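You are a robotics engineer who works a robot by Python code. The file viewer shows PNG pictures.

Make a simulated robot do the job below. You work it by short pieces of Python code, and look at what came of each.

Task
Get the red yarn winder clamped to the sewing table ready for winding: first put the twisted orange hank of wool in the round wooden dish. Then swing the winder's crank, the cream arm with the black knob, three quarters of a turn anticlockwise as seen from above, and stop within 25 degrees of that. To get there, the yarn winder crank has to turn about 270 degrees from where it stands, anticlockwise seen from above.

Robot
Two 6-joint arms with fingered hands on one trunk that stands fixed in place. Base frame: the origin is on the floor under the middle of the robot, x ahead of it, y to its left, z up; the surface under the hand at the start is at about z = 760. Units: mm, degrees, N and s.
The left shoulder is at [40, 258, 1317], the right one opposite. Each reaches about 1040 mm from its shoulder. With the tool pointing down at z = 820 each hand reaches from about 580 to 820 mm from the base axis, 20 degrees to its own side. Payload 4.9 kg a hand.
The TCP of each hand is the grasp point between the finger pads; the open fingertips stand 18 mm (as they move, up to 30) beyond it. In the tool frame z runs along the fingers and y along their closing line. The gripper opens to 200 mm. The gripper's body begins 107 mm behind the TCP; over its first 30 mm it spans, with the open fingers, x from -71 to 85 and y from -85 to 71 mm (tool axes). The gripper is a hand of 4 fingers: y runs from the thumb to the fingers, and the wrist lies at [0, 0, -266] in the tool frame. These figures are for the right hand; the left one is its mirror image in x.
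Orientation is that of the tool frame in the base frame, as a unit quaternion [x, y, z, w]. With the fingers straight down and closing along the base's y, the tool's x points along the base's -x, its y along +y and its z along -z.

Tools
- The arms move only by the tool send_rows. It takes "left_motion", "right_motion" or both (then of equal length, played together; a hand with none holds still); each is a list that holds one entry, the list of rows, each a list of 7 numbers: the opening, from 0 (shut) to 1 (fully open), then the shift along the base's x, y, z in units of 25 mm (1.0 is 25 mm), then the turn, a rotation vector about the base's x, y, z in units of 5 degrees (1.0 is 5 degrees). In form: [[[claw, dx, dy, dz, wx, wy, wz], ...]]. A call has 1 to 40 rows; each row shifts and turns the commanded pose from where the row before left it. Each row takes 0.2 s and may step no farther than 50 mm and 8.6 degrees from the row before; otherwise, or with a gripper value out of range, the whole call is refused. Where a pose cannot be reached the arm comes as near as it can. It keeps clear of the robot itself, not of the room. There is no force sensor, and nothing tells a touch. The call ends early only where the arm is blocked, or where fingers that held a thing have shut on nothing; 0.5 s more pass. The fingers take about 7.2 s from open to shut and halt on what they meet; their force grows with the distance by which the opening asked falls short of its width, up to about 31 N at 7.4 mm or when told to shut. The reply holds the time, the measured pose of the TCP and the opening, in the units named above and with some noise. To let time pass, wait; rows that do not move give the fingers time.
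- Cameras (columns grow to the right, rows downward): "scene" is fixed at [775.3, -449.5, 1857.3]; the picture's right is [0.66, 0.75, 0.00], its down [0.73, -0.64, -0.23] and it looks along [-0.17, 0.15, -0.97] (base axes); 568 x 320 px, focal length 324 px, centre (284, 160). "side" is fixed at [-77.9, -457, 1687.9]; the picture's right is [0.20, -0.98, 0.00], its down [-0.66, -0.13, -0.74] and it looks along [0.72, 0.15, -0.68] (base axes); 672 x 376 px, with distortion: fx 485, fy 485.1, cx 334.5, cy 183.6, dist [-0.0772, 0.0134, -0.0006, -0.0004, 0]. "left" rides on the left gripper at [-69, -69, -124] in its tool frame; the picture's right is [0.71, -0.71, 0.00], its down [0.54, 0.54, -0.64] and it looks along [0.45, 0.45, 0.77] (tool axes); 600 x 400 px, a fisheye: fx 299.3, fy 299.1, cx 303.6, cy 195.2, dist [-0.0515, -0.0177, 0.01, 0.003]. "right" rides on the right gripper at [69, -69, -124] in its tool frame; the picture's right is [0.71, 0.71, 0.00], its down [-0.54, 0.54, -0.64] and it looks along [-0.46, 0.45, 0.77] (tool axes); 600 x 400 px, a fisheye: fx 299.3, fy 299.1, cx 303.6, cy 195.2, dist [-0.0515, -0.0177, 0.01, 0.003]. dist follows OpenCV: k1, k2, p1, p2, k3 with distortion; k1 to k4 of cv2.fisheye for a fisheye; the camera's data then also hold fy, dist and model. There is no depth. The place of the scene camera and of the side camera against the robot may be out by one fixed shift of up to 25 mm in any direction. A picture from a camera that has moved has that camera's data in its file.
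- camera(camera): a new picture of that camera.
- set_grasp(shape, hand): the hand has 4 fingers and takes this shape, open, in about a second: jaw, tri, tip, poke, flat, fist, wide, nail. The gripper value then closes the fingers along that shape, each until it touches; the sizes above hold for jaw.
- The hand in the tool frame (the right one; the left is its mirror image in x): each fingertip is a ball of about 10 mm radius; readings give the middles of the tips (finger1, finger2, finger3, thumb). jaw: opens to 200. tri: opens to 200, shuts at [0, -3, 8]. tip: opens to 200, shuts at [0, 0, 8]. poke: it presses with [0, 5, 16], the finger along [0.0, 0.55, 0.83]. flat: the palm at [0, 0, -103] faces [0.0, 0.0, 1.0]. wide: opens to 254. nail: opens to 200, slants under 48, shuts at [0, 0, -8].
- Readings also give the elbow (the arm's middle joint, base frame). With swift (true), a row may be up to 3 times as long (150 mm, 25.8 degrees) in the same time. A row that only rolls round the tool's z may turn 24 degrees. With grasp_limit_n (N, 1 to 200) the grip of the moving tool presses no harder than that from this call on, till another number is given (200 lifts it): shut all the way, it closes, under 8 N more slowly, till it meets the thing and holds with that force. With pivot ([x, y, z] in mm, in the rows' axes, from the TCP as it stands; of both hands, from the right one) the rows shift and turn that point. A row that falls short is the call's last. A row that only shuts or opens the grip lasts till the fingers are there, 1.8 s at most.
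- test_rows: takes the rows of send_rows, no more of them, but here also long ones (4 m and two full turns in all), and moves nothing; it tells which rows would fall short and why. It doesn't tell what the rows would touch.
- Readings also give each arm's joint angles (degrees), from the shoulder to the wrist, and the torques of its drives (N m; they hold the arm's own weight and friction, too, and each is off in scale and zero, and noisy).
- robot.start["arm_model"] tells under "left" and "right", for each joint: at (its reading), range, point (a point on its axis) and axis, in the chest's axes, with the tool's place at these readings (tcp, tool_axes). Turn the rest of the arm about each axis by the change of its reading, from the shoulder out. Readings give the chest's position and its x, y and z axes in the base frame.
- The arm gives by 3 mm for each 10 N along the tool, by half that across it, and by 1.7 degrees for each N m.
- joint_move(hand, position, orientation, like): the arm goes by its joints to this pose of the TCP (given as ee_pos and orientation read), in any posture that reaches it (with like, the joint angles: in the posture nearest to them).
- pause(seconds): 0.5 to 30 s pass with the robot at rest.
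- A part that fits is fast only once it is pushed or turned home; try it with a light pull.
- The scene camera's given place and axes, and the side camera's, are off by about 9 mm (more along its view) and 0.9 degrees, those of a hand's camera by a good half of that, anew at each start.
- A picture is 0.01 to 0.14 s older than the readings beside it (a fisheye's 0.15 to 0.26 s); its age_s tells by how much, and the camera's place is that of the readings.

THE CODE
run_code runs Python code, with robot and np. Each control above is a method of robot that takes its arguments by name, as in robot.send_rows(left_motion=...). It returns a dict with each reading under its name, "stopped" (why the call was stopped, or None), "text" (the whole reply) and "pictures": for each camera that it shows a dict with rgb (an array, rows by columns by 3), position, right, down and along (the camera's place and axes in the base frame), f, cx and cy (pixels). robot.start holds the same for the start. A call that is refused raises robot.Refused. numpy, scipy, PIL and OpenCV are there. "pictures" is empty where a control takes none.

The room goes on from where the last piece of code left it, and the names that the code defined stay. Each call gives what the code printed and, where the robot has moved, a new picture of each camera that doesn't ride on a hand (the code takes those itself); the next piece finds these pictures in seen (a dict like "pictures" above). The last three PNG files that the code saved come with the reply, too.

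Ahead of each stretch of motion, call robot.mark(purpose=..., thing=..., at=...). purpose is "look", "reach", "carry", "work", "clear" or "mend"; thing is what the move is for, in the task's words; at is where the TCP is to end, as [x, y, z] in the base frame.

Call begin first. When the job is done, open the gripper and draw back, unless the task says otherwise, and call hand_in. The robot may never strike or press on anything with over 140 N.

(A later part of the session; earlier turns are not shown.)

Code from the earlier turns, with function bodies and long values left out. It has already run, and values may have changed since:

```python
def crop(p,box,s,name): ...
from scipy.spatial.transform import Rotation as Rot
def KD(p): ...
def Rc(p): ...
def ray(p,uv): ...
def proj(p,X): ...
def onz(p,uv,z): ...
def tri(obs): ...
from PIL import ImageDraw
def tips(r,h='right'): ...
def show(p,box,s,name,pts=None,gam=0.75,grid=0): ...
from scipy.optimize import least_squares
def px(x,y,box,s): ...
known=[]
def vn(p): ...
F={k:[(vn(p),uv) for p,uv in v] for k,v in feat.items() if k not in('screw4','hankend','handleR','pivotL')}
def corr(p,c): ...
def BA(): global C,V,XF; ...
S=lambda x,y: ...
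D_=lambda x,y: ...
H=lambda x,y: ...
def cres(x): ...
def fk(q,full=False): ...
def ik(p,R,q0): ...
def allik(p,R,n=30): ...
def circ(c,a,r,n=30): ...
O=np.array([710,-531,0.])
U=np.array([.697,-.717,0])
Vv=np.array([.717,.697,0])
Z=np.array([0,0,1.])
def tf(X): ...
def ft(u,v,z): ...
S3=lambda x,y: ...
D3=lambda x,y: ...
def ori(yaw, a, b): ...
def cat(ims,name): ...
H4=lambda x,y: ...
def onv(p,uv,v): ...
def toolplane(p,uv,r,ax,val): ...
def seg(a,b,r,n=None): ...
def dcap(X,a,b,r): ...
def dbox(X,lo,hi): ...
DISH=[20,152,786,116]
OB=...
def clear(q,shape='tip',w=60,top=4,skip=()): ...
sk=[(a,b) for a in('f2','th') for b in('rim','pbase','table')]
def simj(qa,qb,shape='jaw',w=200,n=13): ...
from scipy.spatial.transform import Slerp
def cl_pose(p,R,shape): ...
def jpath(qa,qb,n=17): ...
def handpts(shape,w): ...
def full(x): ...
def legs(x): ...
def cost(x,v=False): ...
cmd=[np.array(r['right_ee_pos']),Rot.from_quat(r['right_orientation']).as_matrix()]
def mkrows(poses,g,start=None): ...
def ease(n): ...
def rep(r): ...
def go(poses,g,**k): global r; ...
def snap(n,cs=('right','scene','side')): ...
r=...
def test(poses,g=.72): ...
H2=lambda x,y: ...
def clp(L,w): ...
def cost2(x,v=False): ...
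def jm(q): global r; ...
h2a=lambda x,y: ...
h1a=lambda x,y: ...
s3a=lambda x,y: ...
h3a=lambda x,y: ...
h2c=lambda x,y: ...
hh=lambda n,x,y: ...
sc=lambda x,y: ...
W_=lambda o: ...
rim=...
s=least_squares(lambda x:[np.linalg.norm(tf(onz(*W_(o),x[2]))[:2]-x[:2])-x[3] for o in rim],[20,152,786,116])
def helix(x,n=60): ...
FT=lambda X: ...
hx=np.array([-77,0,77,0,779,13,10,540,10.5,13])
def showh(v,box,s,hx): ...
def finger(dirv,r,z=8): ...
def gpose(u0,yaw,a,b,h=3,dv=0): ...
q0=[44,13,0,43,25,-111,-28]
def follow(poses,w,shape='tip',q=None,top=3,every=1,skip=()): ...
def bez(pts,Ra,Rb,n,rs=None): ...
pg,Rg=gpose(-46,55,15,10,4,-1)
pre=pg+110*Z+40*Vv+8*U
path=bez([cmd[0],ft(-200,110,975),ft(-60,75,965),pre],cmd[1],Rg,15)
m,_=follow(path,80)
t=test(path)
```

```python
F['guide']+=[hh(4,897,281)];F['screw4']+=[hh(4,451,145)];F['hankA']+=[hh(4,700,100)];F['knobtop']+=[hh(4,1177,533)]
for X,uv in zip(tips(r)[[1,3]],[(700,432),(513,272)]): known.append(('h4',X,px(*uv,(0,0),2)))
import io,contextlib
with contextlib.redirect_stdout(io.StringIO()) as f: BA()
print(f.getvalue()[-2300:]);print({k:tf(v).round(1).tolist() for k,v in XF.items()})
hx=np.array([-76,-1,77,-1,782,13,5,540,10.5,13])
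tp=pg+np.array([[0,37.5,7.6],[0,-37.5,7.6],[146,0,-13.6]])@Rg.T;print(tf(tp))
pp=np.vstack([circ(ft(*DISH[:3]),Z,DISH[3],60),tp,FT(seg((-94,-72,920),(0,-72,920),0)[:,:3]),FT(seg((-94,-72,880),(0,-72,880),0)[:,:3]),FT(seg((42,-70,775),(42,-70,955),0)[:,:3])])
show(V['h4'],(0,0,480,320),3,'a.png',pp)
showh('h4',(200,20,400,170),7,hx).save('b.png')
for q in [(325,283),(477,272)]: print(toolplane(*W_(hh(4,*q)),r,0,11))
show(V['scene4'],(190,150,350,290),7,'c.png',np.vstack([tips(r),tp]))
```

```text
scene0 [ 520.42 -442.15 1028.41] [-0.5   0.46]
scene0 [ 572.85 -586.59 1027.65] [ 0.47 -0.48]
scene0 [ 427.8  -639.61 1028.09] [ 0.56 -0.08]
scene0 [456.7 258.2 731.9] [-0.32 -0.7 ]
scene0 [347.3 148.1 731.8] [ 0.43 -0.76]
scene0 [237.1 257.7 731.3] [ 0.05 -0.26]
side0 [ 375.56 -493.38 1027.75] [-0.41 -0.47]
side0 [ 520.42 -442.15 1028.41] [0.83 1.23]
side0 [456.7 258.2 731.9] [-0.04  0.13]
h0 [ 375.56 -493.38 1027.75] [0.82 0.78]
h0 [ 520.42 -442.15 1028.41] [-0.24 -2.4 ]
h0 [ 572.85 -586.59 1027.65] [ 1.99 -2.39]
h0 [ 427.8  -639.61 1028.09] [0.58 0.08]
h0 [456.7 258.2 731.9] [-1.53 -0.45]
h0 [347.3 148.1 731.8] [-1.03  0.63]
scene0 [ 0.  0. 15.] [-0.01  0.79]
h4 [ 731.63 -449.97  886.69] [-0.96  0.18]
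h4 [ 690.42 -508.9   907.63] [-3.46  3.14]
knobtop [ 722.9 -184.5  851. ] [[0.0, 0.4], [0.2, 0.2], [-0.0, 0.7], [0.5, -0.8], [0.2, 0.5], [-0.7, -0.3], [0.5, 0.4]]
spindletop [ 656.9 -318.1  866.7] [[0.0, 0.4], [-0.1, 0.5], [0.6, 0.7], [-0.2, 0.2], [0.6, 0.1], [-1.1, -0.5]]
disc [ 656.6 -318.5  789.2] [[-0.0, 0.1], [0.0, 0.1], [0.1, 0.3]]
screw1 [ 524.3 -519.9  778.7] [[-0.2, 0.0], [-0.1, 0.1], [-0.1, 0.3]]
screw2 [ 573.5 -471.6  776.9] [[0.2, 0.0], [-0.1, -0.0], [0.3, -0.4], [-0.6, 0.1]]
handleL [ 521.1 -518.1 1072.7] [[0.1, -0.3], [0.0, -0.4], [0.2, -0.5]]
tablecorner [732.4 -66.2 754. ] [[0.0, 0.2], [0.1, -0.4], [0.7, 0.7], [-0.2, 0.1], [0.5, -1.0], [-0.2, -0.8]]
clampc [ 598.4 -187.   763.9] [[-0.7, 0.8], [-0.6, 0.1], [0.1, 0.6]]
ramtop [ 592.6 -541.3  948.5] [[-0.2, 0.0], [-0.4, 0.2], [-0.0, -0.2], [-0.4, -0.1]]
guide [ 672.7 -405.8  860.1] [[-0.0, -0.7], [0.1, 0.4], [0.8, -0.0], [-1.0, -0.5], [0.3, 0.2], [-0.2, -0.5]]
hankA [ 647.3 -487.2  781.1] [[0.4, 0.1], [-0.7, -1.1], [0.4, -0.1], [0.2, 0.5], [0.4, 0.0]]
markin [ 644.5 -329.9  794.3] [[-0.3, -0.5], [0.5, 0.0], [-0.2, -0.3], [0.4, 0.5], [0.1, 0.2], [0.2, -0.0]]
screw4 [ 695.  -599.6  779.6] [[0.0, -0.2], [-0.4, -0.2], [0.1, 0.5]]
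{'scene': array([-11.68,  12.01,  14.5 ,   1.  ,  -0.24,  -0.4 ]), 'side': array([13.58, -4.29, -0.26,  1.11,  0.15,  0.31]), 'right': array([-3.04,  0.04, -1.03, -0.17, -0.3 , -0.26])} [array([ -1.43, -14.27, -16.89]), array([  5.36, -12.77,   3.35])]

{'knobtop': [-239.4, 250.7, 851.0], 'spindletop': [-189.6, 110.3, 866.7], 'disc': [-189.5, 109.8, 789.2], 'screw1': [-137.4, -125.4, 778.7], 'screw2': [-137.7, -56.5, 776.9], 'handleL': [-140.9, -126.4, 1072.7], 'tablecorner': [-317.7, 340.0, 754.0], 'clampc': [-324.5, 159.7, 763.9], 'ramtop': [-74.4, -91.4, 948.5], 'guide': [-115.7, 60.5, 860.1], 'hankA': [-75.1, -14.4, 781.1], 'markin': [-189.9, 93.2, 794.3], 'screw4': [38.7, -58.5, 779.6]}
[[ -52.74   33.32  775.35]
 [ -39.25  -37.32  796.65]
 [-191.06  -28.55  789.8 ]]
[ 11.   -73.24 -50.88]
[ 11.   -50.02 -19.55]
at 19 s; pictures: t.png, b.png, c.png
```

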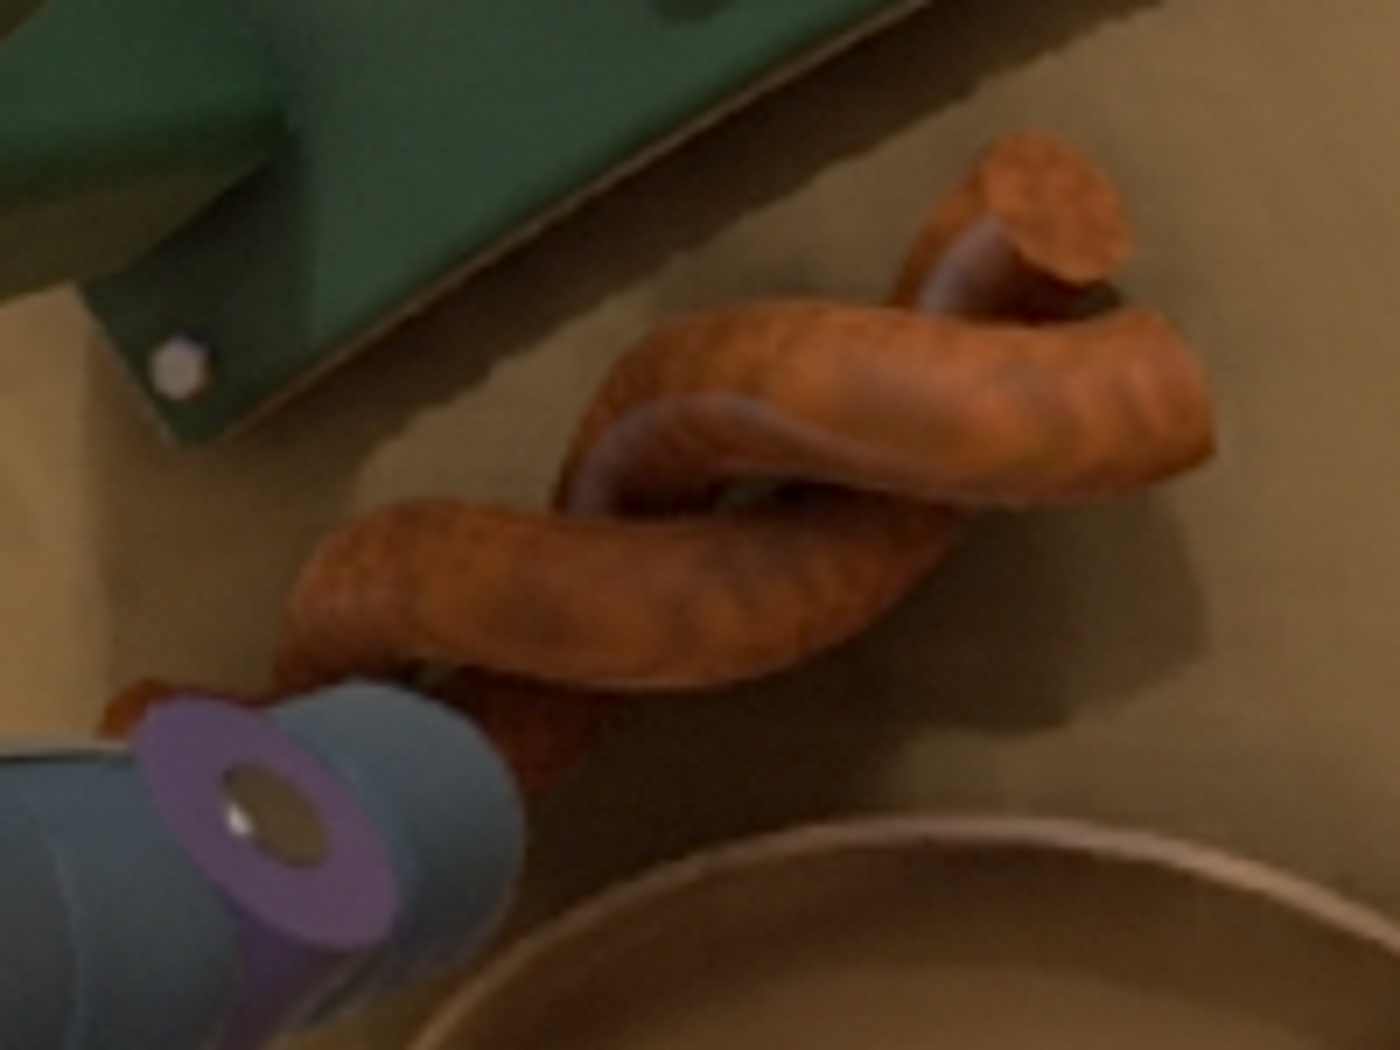

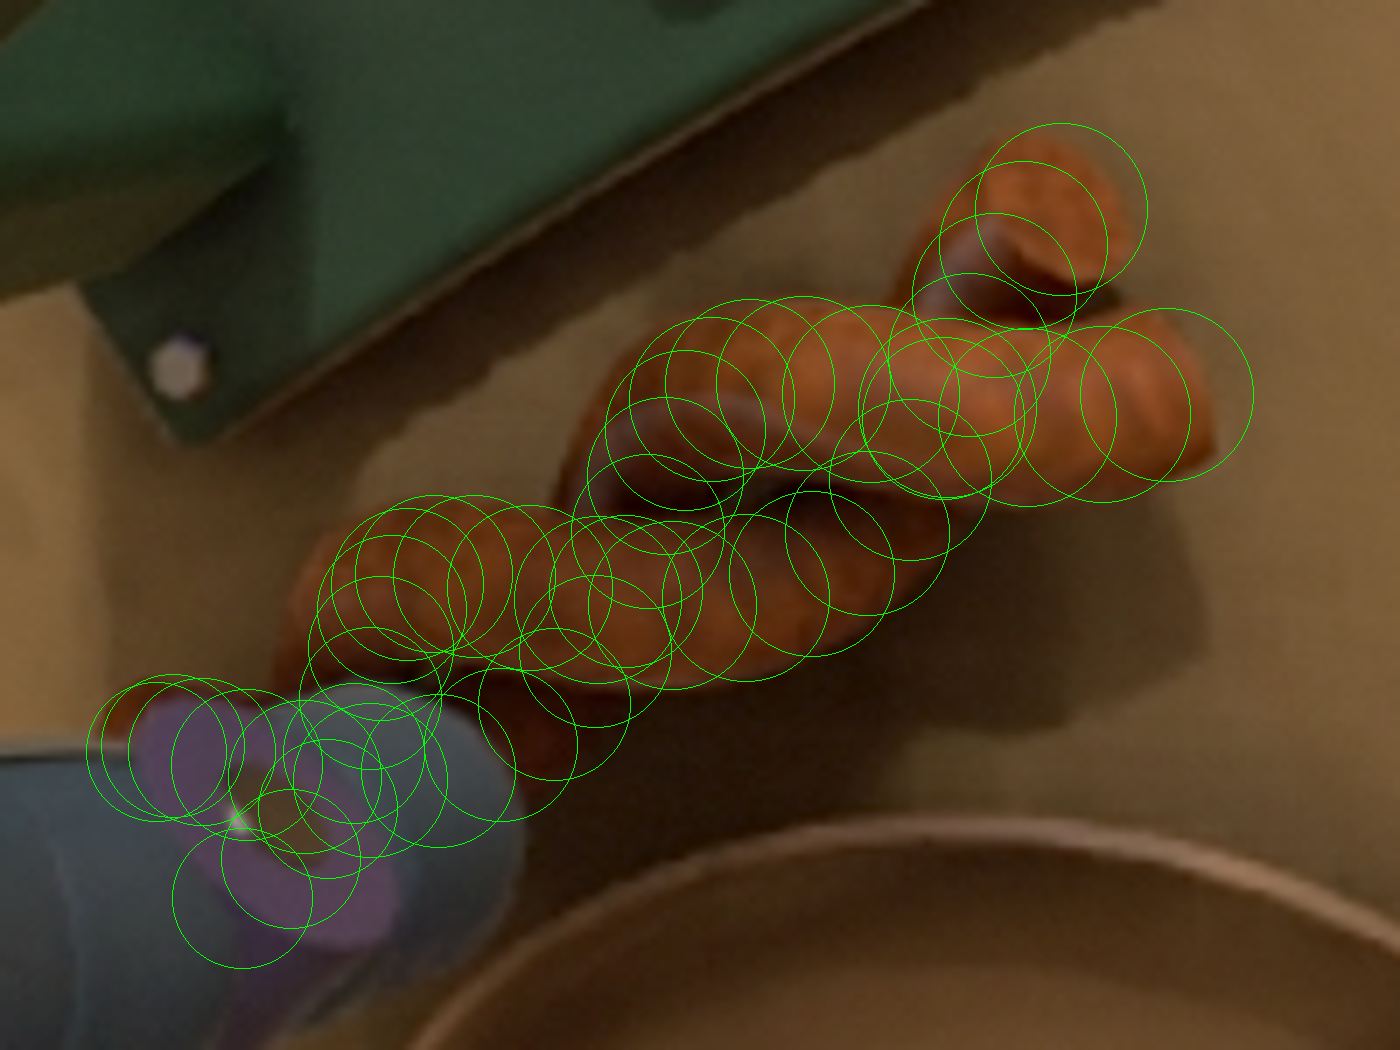

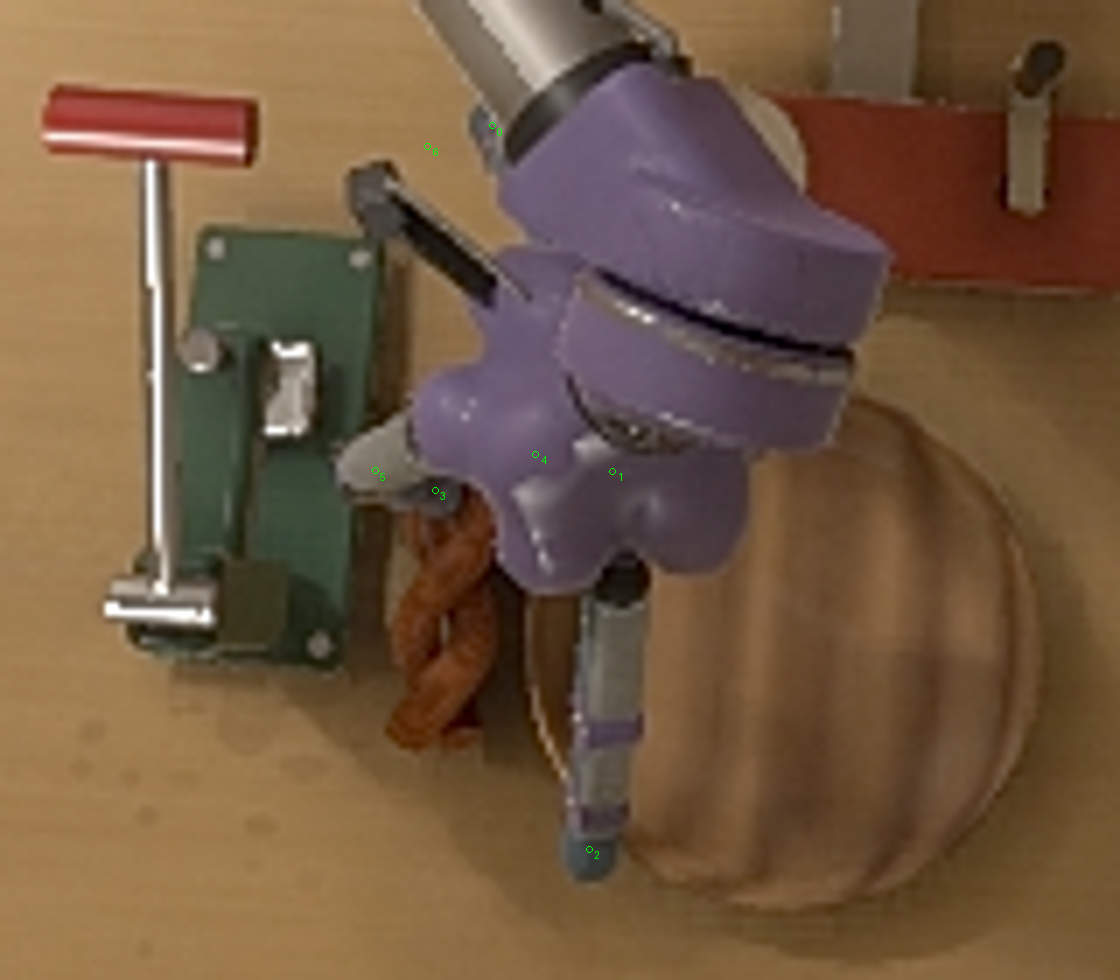

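View /workdir/runs/start0/a.png

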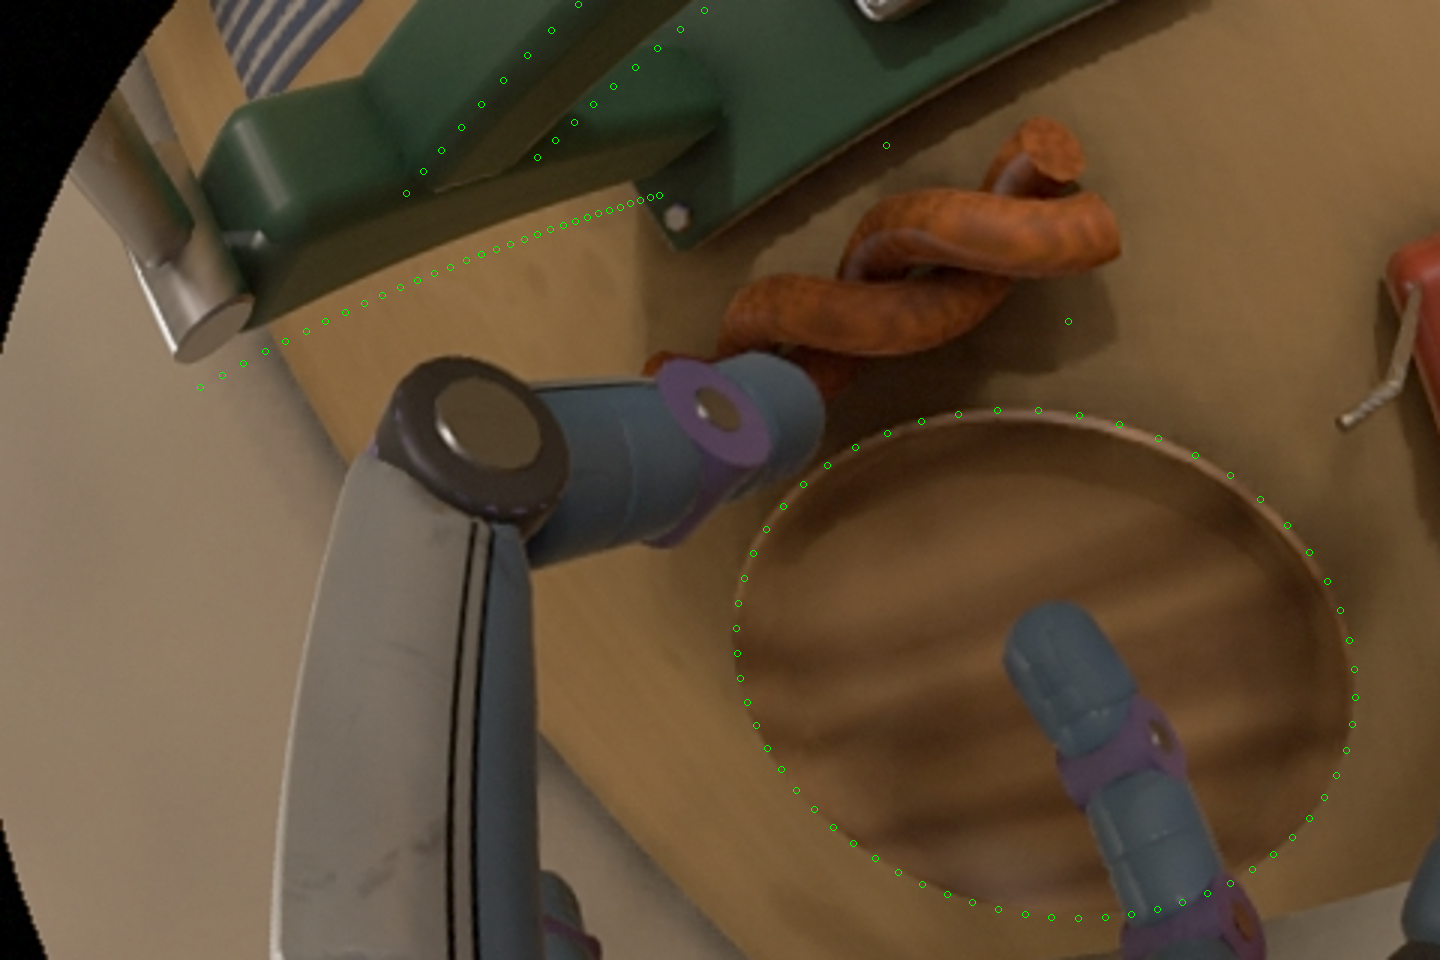

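```python
pg,Rg=gpose(-46,55,15,10,2.5,0)
path=bez([cmd[0],pg+50*Z+18*Vv-6*U,pg],Rg,Rg,9)
m,_=follow(path,59,top=5);t=test(path);print(m,t)
if m>1 and t.startswith('every'):
    go(path,.295);snap(5);show(V['h5'],(0,0,600,400),2,'a.png');show(V['scene5'],(190,150,350,290),7,'c.png',tips(r))
```

```text
[-41.  37. 894.] [  48.   13.    0.   53.   37. -129.  -21.] 0.0 [(33.8, 'cam', 'handle'), (46.0, 'th', 'column'), (52.2, 'th', 'arm'), (54.6, 'fore', 'handle'), (56.6, 'cam', 'lever')]
[-44.  33. 882.] [  47.   13.    0.   54.   36. -127.  -22.] 0.0 [(38.3, 'cam', 'handle'), (43.7, 'th', 'arm'), (44.1, 'th', 'column'), (49.4, 'fore', 'handle'), (51.0, 'th', 'ram')]
[-46.  28. 868.] [  45.   13.    0.   54.   35. -126.  -23.] 0.0 [(32.8, 'th', 'arm'), (41.9, 'th', 'column'), (43.8, 'fore', 'handle'), (44.7, 'th', 'ram'), (46.2, 'cam', 'handle')]
[-48.  22. 852.] [  44.   13.    0.   54.   35. -124.  -24.] 0.0 [(23.4, 'th', 'arm'), (33.0, 'f2', 'rim'), (38.5, 'fore', 'handle'), (39.2, 'th', 'ram'), (39.6, 'th', 'column')]
[-49.  17. 837.] [  43.   13.    0.   53.   34. -121.  -25.] 0.0 [(17.8, 'th', 'arm'), (19.2, 'f2', 'rim'), (34.0, 'th', 'ram'), (34.2, 'fore', 'handle'), (37.2, 'th', 'column')]
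[-49.  12. 822.] [  42.   14.    0.   53.   33. -119.  -26.] 0.0 [(9.3, 'f2', 'rim'), (12.6, 'th', 'arm'), (29.6, 'th', 'ram'), (31.2, 'fore', 'handle'), (34.5, 'f2', 'table')]
[-49.   7. 810.] [  42.   14.    0.   52.   32. -117.  -27.] 0.0 [(5.8, 'f2', 'rim'), (8.1, 'th', 'arm'), (21.7, 'f2', 'table'), (26.1, 'th', 'ram'), (28.3, 'palm', 'guide')]
[-48.   4. 799.] [  41.   14.    0.   51.   31. -115.  -28.] 0.0 [(3.6, 'f2', 'rim'), (7.0, 'th', 'arm'), (11.2, 'f2', 'table'), (17.4, 'palm', 'guide'), (19.2, 'th', 'pbase')]
[-47.   1. 792.] [  41.   14.    0.   50.   30. -113.  -28.] 0.0 [(0.9, 'f2', 'rim'), (3.9, 'f2', 'table'), (9.0, 'th', 'arm'), (9.9, 'palm', 'guide'), (11.4, 'th', 'pbase')]
0.9 every row is in reach
at 19 s; pictures: scene, side
```

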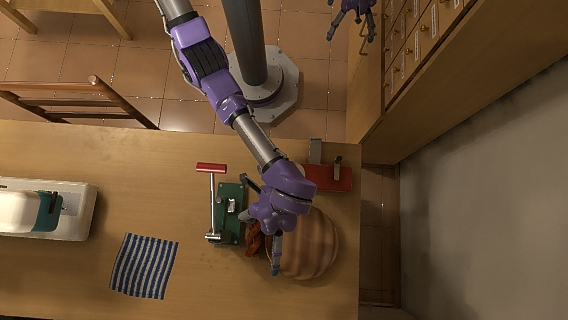

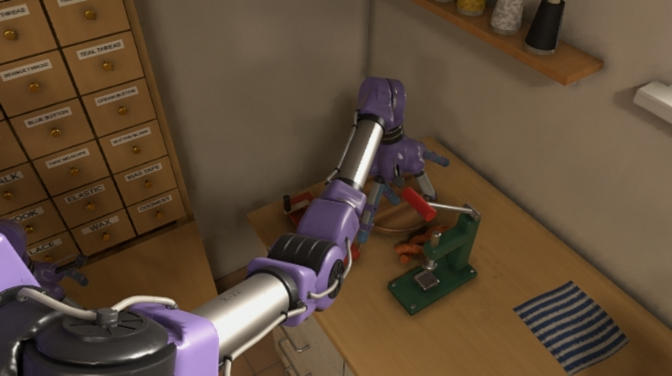

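```python
pg,Rg=gpose(-48,55,15,10,3,0)
path=bez([cmd[0],pg+50*Z+18*Vv-6*U,pg],Rg,Rg,9)
m,_=follow(path,56,top=5,every=4);t=test(path);print(m,t)
if m>1 and t.startswith('every'):
    go(path,.28);snap(5);show(V['h5'],(0,0,600,400),2,'a.png');show(V['scene5'],(190,150,350,290),7,'c.png',tips(r))
```

```text
[-41.  37. 894.] [  48.   13.    0.   53.   37. -129.  -21.] 0.0 [(33.6, 'cam', 'handle'), (46.7, 'th', 'column'), (52.8, 'th', 'arm'), (54.7, 'fore', 'handle'), (56.6, 'cam', 'lever')]
[-50.  17. 837.] [  43.   13.    0.   54.   34. -122.  -24.] 0.0 [(18.3, 'th', 'arm'), (20.7, 'f2', 'rim'), (33.6, 'th', 'ram'), (34.9, 'fore', 'handle'), (38.9, 'th', 'column')]
[-49.   1. 792.] [  41.   14.    0.   51.   30. -114.  -28.] 0.0 [(3.0, 'f2', 'rim'), (4.8, 'f2', 'table'), (9.4, 'th', 'arm'), (10.4, 'palm', 'guide'), (12.0, 'th', 'pbase')]
3.0 every row is in reach
t 20.8 stopped None pos [676.1, -495.2, 790.8] [-49.3    0.65 790.8 ] w 55.8 q [40.5, 14.0, 0.0, 50.7, 30.3, -113.9, -28.2] tq [20.54, 10.43, -0.18, 16.02, -0.65, -0.05, -0.1] tips [[146.2, 0.0, -13.6], [0.9, 38.4, 9.0], [-145.9, 0.7, -13.6], [-0.4, -37.8, 7.8]]
err [-0.23 -0.19 -1.44] [0.02 0.04 0.12]
at 21 s; pictures: scene, side, a.png, c.png
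```

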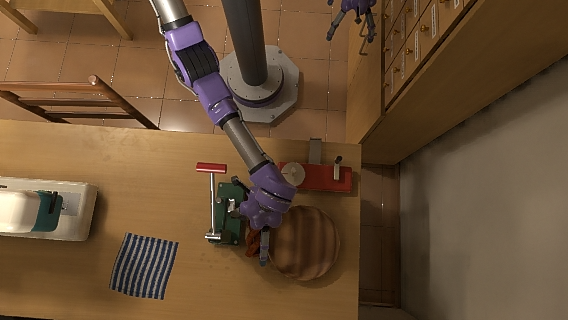

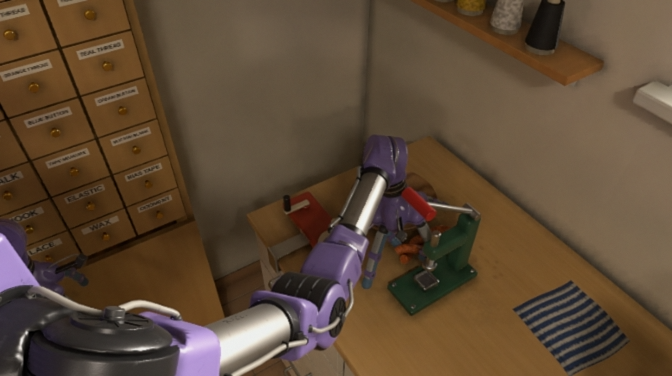

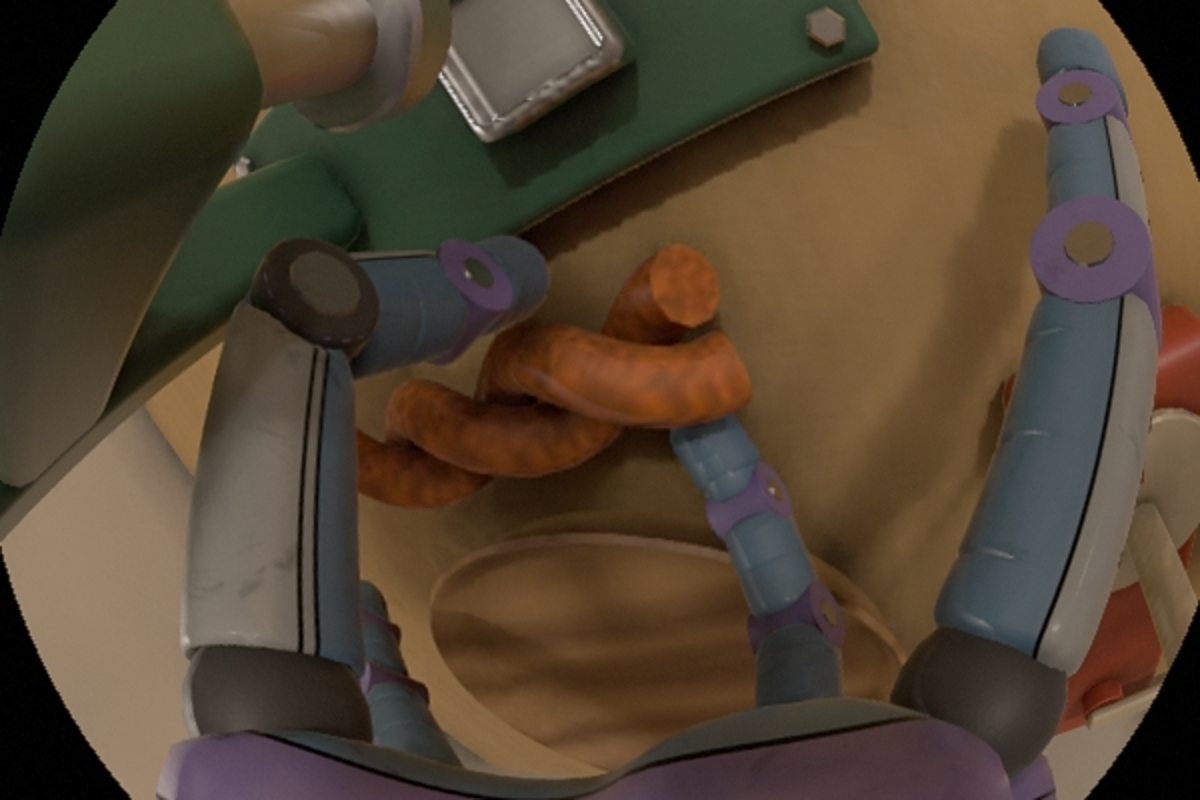

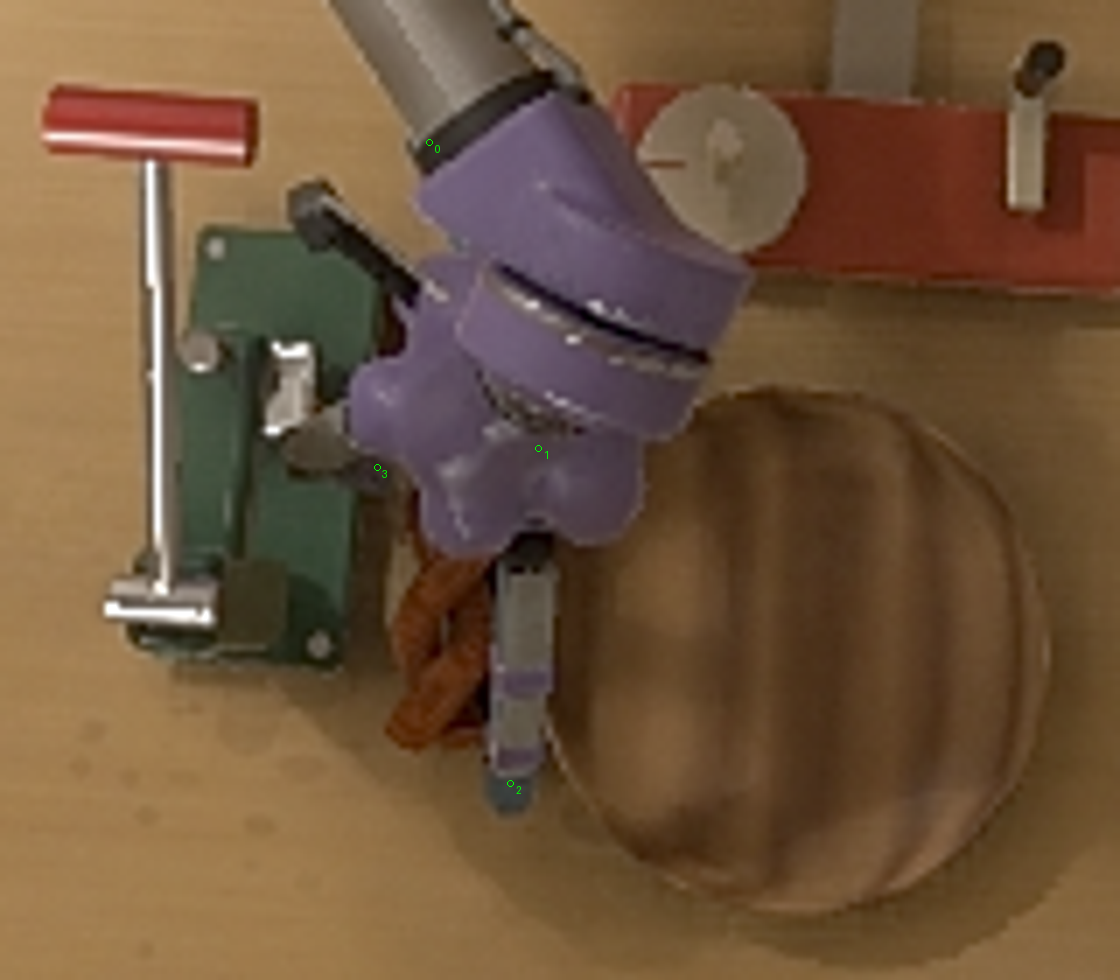

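```python
a=show(V['scene5'],(250,190,350,290),7,'t.png',circ(ft(*DISH[:3]),Z,DISH[3],40))
go([tuple(cmd)],0.0,grasp_limit_n=20);snap(6)
b=show(V['scene6'],(250,190,350,290),7,'t.png',circ(ft(*DISH[:3]),Z,DISH[3],40));cat([a,b],'b.png')
show(V['h6'],(0,0,600,400),2,'a.png',circ(ft(*DISH[:3]),Z,DISH[3],60))
show(V['h5'],(0,0,600,400),2,'c.png',circ(ft(*DISH[:3]),Z,DISH[3],60))
```

```text
t 22.2 stopped None pos [676.4, -495.3, 790.8] [-49.02   0.79 790.8 ] w 46.3 q [40.6, 14.0, 0.0, 50.6, 30.2, -113.9, -28.1] tq [20.44, 8.75, -0.13, 16.41, -0.66, -0.35, -0.05] tips [[129.2, -0.2, -1.8], [1.7, 27.8, 5.6], [-129.1, -0.1, -1.3], [-0.1, -27.2, 4.9]]
err [ 0.07 -0.29 -1.44] [0.02 0.04 0.12]
at 22 s; pictures: scene, side, b.png, a.png, c.png
```

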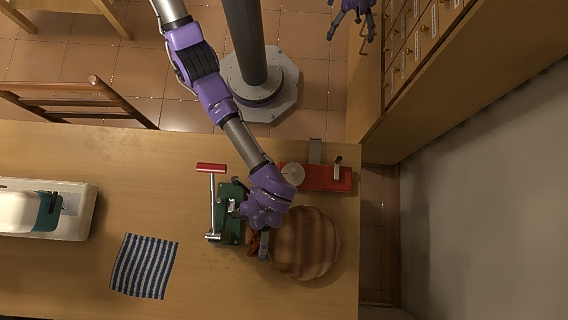

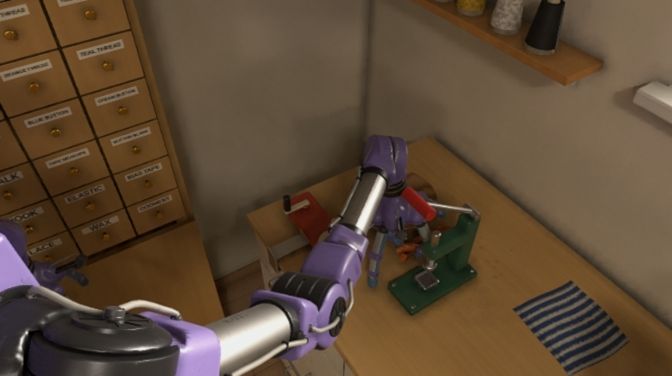

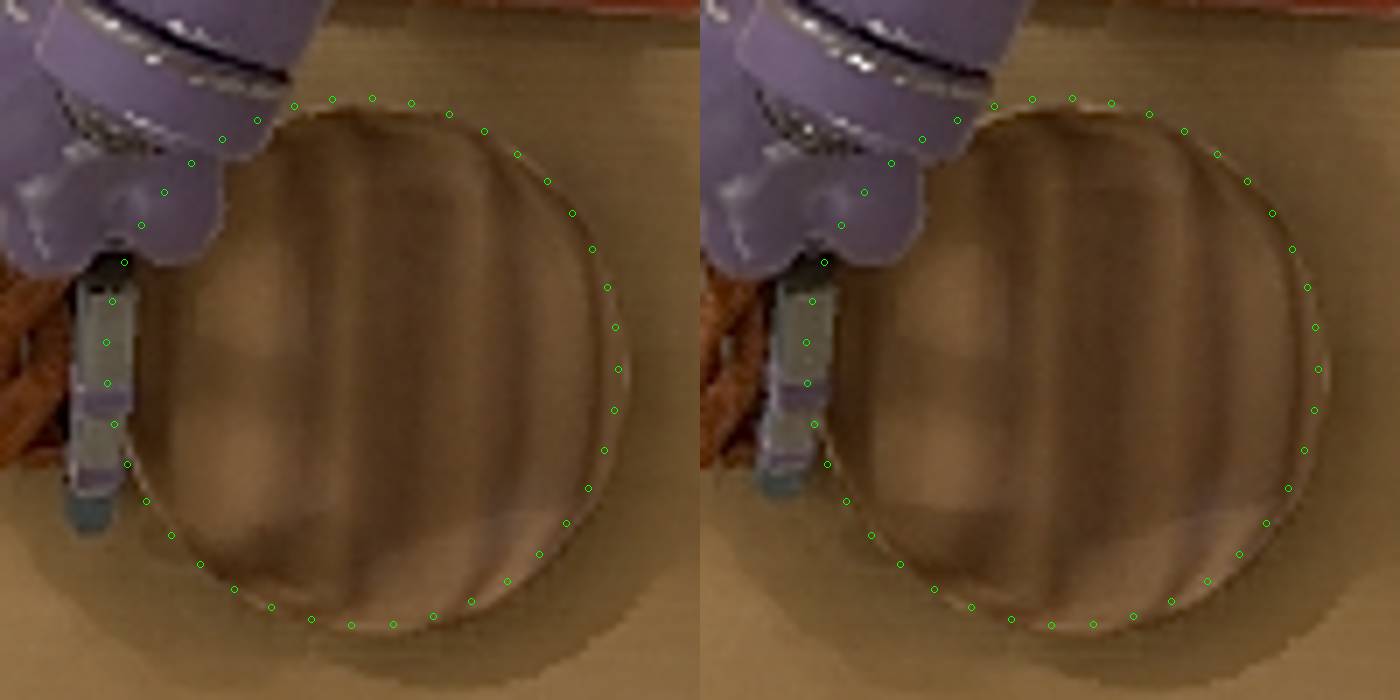

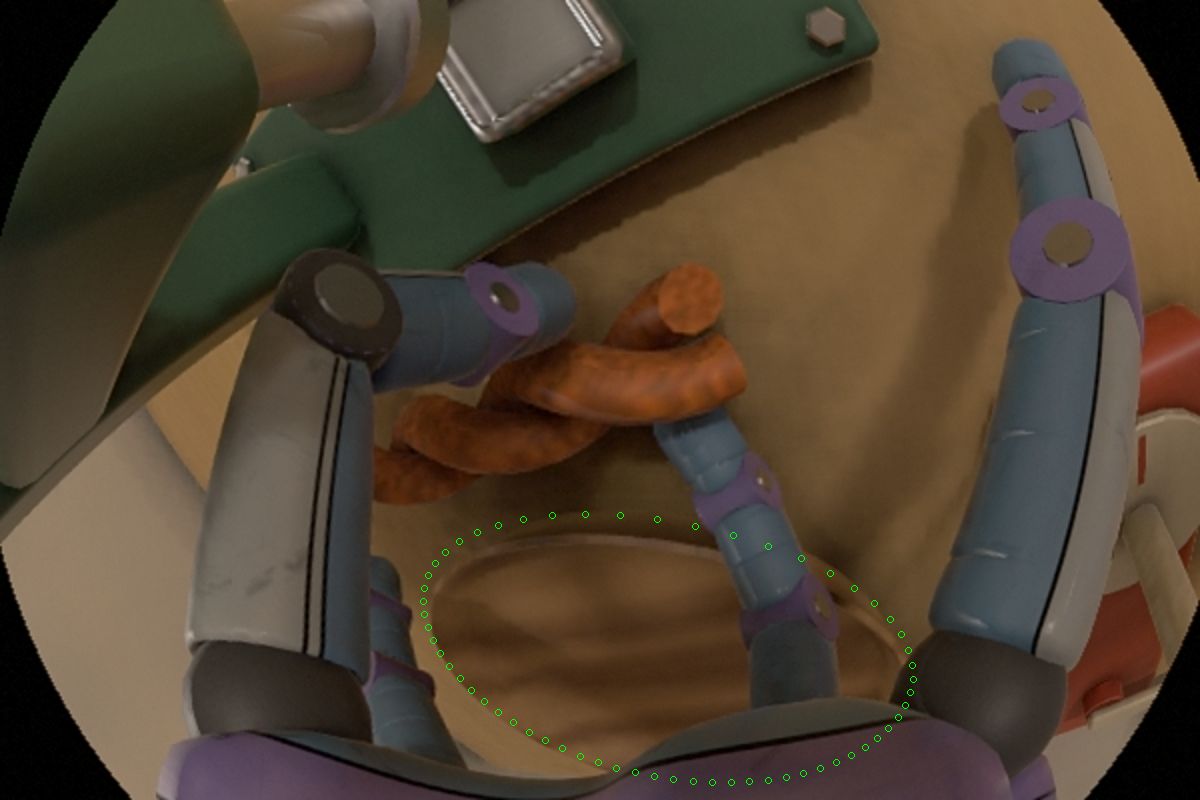

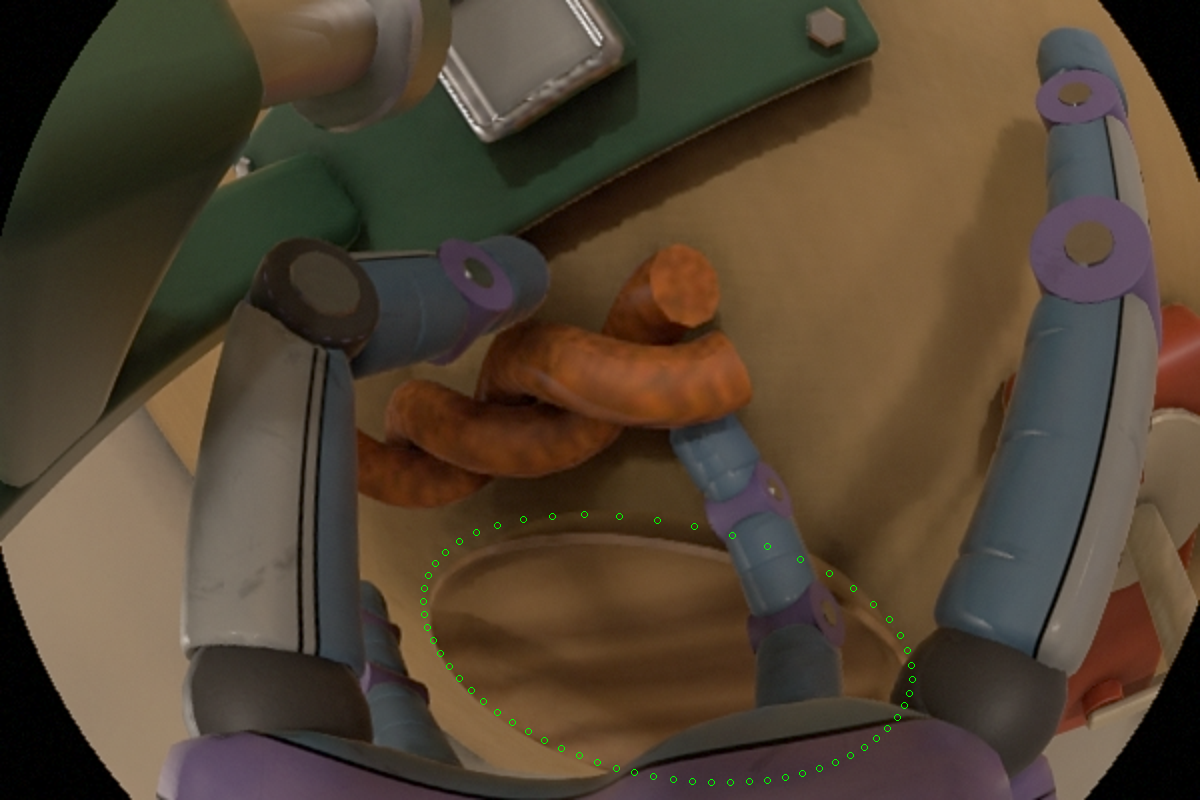

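```python
DISH[:]=[23,156,791,115]
hc=ft(0,0,783);hl=Rg.T@(hc-pg);ha=Rg.T@U
def ppose(psi,rho,da,dc,z=790,pitch=0):
    Rz=Rot.from_rotvec(Z*np.radians(psi));R=(Rz*Rot.from_rotvec(Vv*np.radians(pitch))*Rot.from_rotvec(U*np.radians(rho))).as_matrix()@Rg
    c=ft(DISH[0],DISH[1],z)+Rz.apply(U*da+Vv*dc);return c-R@hl,R
out=[]
for psi in(-50,-40,20,30,40,50,60,70):
    for rho in(0,5,10,15,20,25):
        for dc in(-12,0,12):
            p,R=ppose(psi,rho,-4,dc);q,e=ik(p,R,q0)
            if e<.5 and q[3]>26: c=clear(q,'tip',62,top=4,skip=[('f2','table'),('th','table')]);out.append((c[0][0],psi,rho,dc,round(q[3]),c))
for o in sorted(out)[::-1][:12]:print(o)
path=bez([pg,pg+30*Z+8*Vv,pg+60*Z+24*Vv],Rg,Rg,6)
m,_=follow(path,36,top=3,every=1);print(m)
robot.mark(purpose='carry',thing='twisted orange hank of wool',at=ppose(45,10,-4,0)[0].round().tolist())
go(path,0.0);snap(7);show(V['h7'],(0,0,600,400),2,'a.png');show(V['side7'],(330,130,490,320),5,'b.png')
```

```text
(21.9, 40, 5, -12, 29, [(21.9, 'f1', 'table'), (23.8, 'f1', 'guide'), (24.9, 'f2', 'rim'), (33.3, 'th', 'rim')])
(21.0, 50, 5, -12, 31, [(21.0, 'f1', 'pbase'), (21.9, 'f1', 'table'), (24.9, 'f2', 'rim'), (33.3, 'th', 'rim')])
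(19.8, 50, 0, -12, 34, [(19.8, 'f2', 'rim'), (22.4, 'f1', 'pbase'), (24.3, 'f1', 'table'), (32.8, 'f3', 'rim')])
(19.5, 50, 10, 0, 29, [(19.5, 'f1', 'table'), (23.7, 'f2', 'rim'), (26.9, 'f1', 'pbase'), (29.5, 'fore', 'handle')])
(19.5, 50, 10, -12, 26, [(19.5, 'f1', 'table'), (19.8, 'f1', 'pbase'), (21.5, 'fore', 'handle'), (29.2, 'f2', 'rim')])
(19.5, 40, 10, -12, 28, [(19.5, 'f1', 'table'), (29.2, 'f2', 'rim'), (29.3, 'f1', 'guide'), (31.6, 'th', 'rim')])
(19.4, 50, 5, 0, 34, [(19.4, 'f2', 'rim'), (21.9, 'f1', 'table'), (27.8, 'f1', 'pbase'), (33.8, 'f3', 'rim')])
(18.6, 40, 0, -12, 29, [(18.6, 'f1', 'guide'), (19.8, 'f2', 'rim'), (24.3, 'f1', 'table'), (32.8, 'f3', 'rim')])
(18.5, 40, 10, 0, 29, [(18.5, 'f1', 'guide'), (19.5, 'f1', 'table'), (23.7, 'f2', 'rim'), (36.6, 'f3', 'rim')])
(17.2, 50, 10, 12, 32, [(17.2, 'f2', 'rim'), (19.5, 'f1', 'table'), (32.1, 'f1', 'guide'), (34.1, 'f1', 'pbase')])
(17.1, 60, 10, 12, 31, [(17.1, 'f2', 'rim'), (18.3, 'f1', 'pbase'), (19.5, 'f1', 'table'), (23.6, 'fore', 'handle')])
(17.0, 50, 15, 12, 27, [(17.0, 'f1', 'table'), (19.8, 'f2', 'rim'), (21.7, 'fore', 'handle'), (33.6, 'f1', 'pbase')])
[-49.   3. 799.] [  41.   14.    0.   51.   31. -115.  -27.] 0.0 [(12.0, 'th', 'arm'), (14.9, 'f2', 'table'), (15.0, 'f2', 'rim')]
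[-49.   6. 810.] [  41.   14.    0.   52.   32. -117.  -27.] 0.0 [(12.1, 'th', 'arm'), (19.2, 'f2', 'rim'), (25.4, 'f2', 'table')]
[-49.  11. 822.] [  42.   14.    0.   53.   33. -119.  -26.] 0.0 [(16.6, 'th', 'arm'), (22.5, 'f2', 'rim'), (30.6, 'fore', 'handle')]
[-49.  16. 834.] [  43.   13.    0.   53.   33. -121.  -25.] 0.0 [(21.8, 'th', 'arm'), (27.1, 'f2', 'rim'), (33.8, 'fore', 'handle')]
[-49.  21. 845.] [  44.   13.    0.   54.   34. -123.  -24.] 0.0 [(26.9, 'th', 'arm'), (33.6, 'f2', 'rim'), (37.8, 'fore', 'handle')]
[-49.  25. 852.] [  44.   13.    0.   54.   34. -124.  -23.] 0.0 [(30.6, 'th', 'arm'), (39.0, 'f2', 'rim'), (41.1, 'fore', 'handle')]
12.0
t 23.8 stopped None pos [691.8, -479.3, 852.7] [-49.75  22.99 852.7 ] w 42.7 q [44.2, 12.8, 0.0, 53.7, 34.3, -123.8, -23.4] tq [21.63, 7.24, -0.26, 16.6, -0.75, -0.38, 0.02] tips [[116.2, -0.6, 6.6], [0.9, 26.6, 6.1], [-117.0, 0.6, 6.3], [-0.1, -26.5, 3.9]]
err [-1.74 -1.01  0.46] [-0.1   0.04 -0.13]
at 24 s; pictures: scene, side, a.png, b.png
```

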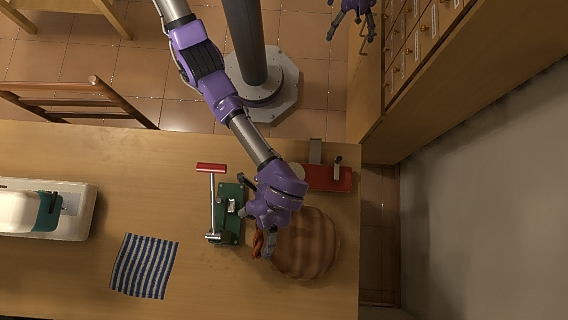

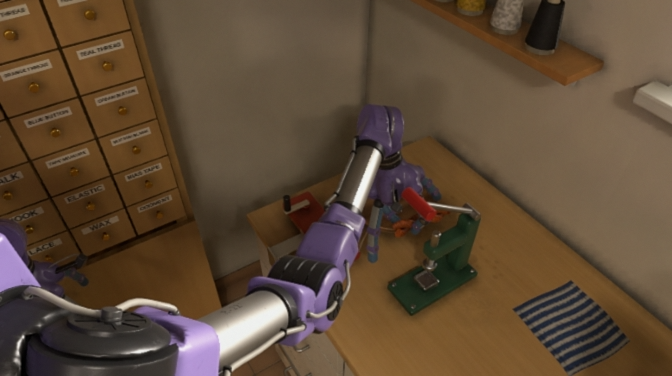

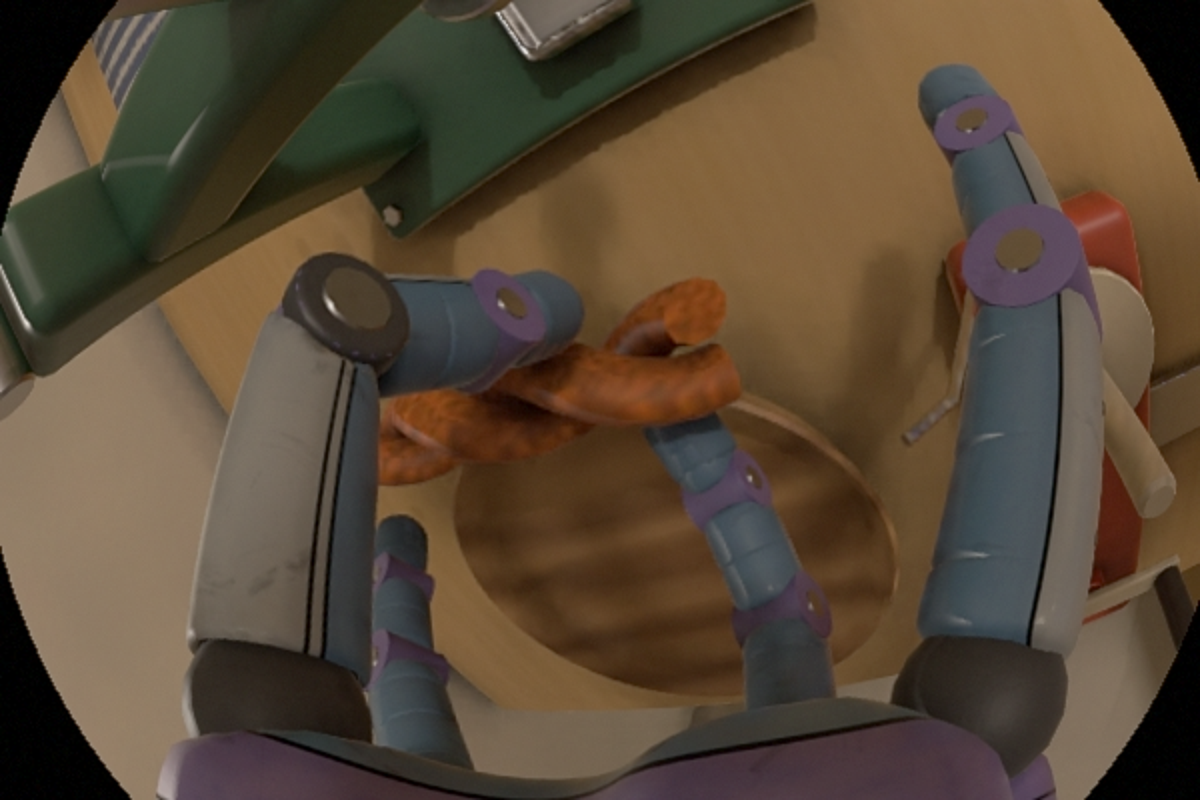

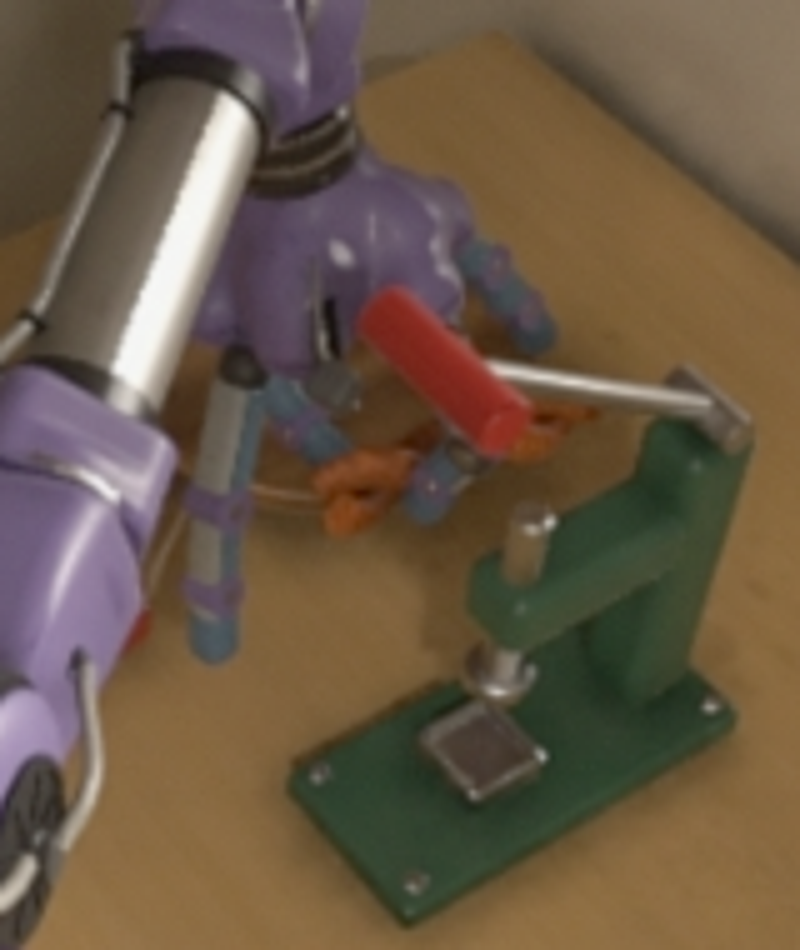

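```python
from scipy import ndimage as ndi
def omask(p,box):
    a=p['rgb'].astype(float)+1;m=(a[...,1]/a[...,0]<.53)&(a[...,1]/a[...,0]>.27)&(a[...,2]/a[...,1]<.6)
    b=np.zeros_like(m);b[box[1]:box[3],box[0]:box[2]]=1;return ndi.binary_opening(m&b)
def hank3(x,n=50):
    t=np.linspace(-.5,.5,n);R=Rot.from_euler('ZYX',x[3:6],degrees=True).as_matrix();o=[]
    for k in(0,1):
        ph=np.radians(275+540*t+180*k);o.append(np.c_[152*t,13.2*np.cos(ph),13.2*np.sin(ph)])
    return FT(np.vstack(o)@R.T+x[:3])
def fith(vs,x0):
    ms={v:np.argwhere(omask(V[v],b))[:,::-1] for v,b in vs.items()}
    def f(x):
        X=hank3(x);o=[]
        for v,m in ms.items():
            m=m[::max(1,len(m)//900)];uv=proj(V[v],X);k=np.linalg.norm(X-V[v]['position'],axis=1)/V[v]['f']
            d=(np.linalg.norm(m[:,None]-uv[None],axis=2)*k).min(1);o.append(np.maximum(d-8.5,0))
        return np.concatenate(o)
    s=least_squares(f,x0,loss='soft_l1',diff_step=None,x_scale=1);return s.x,s.cost
def showx(v,box,s,x):
    im=show(V[v],box,s,'/tmp/t.jpg');d=ImageDraw.Draw(im);X=hank3(x,20)
    for (u,w),Xi in zip(proj(V[v],X),X):
        rr=11*V[v]['f']/np.linalg.norm(Xi-V[v]['position'])*s;a=(u+.5-box[0])*s;b=(w+.5-box[1])*s;d.ellipse([a-rr,b-rr,a+rr,b+rr],outline=(0,255,0))
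    return im
vs={'h7':(188,135,372,245),'side7':(390,205,452,240),'scene7':(248,222,268,262)}
fs=[fith(vs,[0,22,835,0,8,ro]) for ro in(0,-25,-50)];print(fs);xh=min(fs,key=lambda a:a[1])[0]
cat([showx('h7',(170,110,390,270),4,xh),showx('side7',(380,190,460,250),6,xh),showx('scene7',(240,200,280,270),8,xh)],'a.png')
print(tf(tips(r)))
```

```text
[(array([ -3.14,  21.35, 845.52,  -3.62,   2.94, -28.83]), np.float64(234.53493778381852)), (array([ -3.12,  21.34, 845.53,  -3.61,   2.97, -28.73]), np.float64(234.53425141759521)), (array([ -3.12,  21.34, 845.53,  -3.61,   2.97, -28.73]), np.float64(234.53425146682724))]
[[-161.21   -4.48  833.5 ]
 [ -54.32   46.27  839.19]
 [  64.64   47.3   859.71]
 [ -44.3    -2.95  856.57]]
at 24 s; pictures: a.png
```

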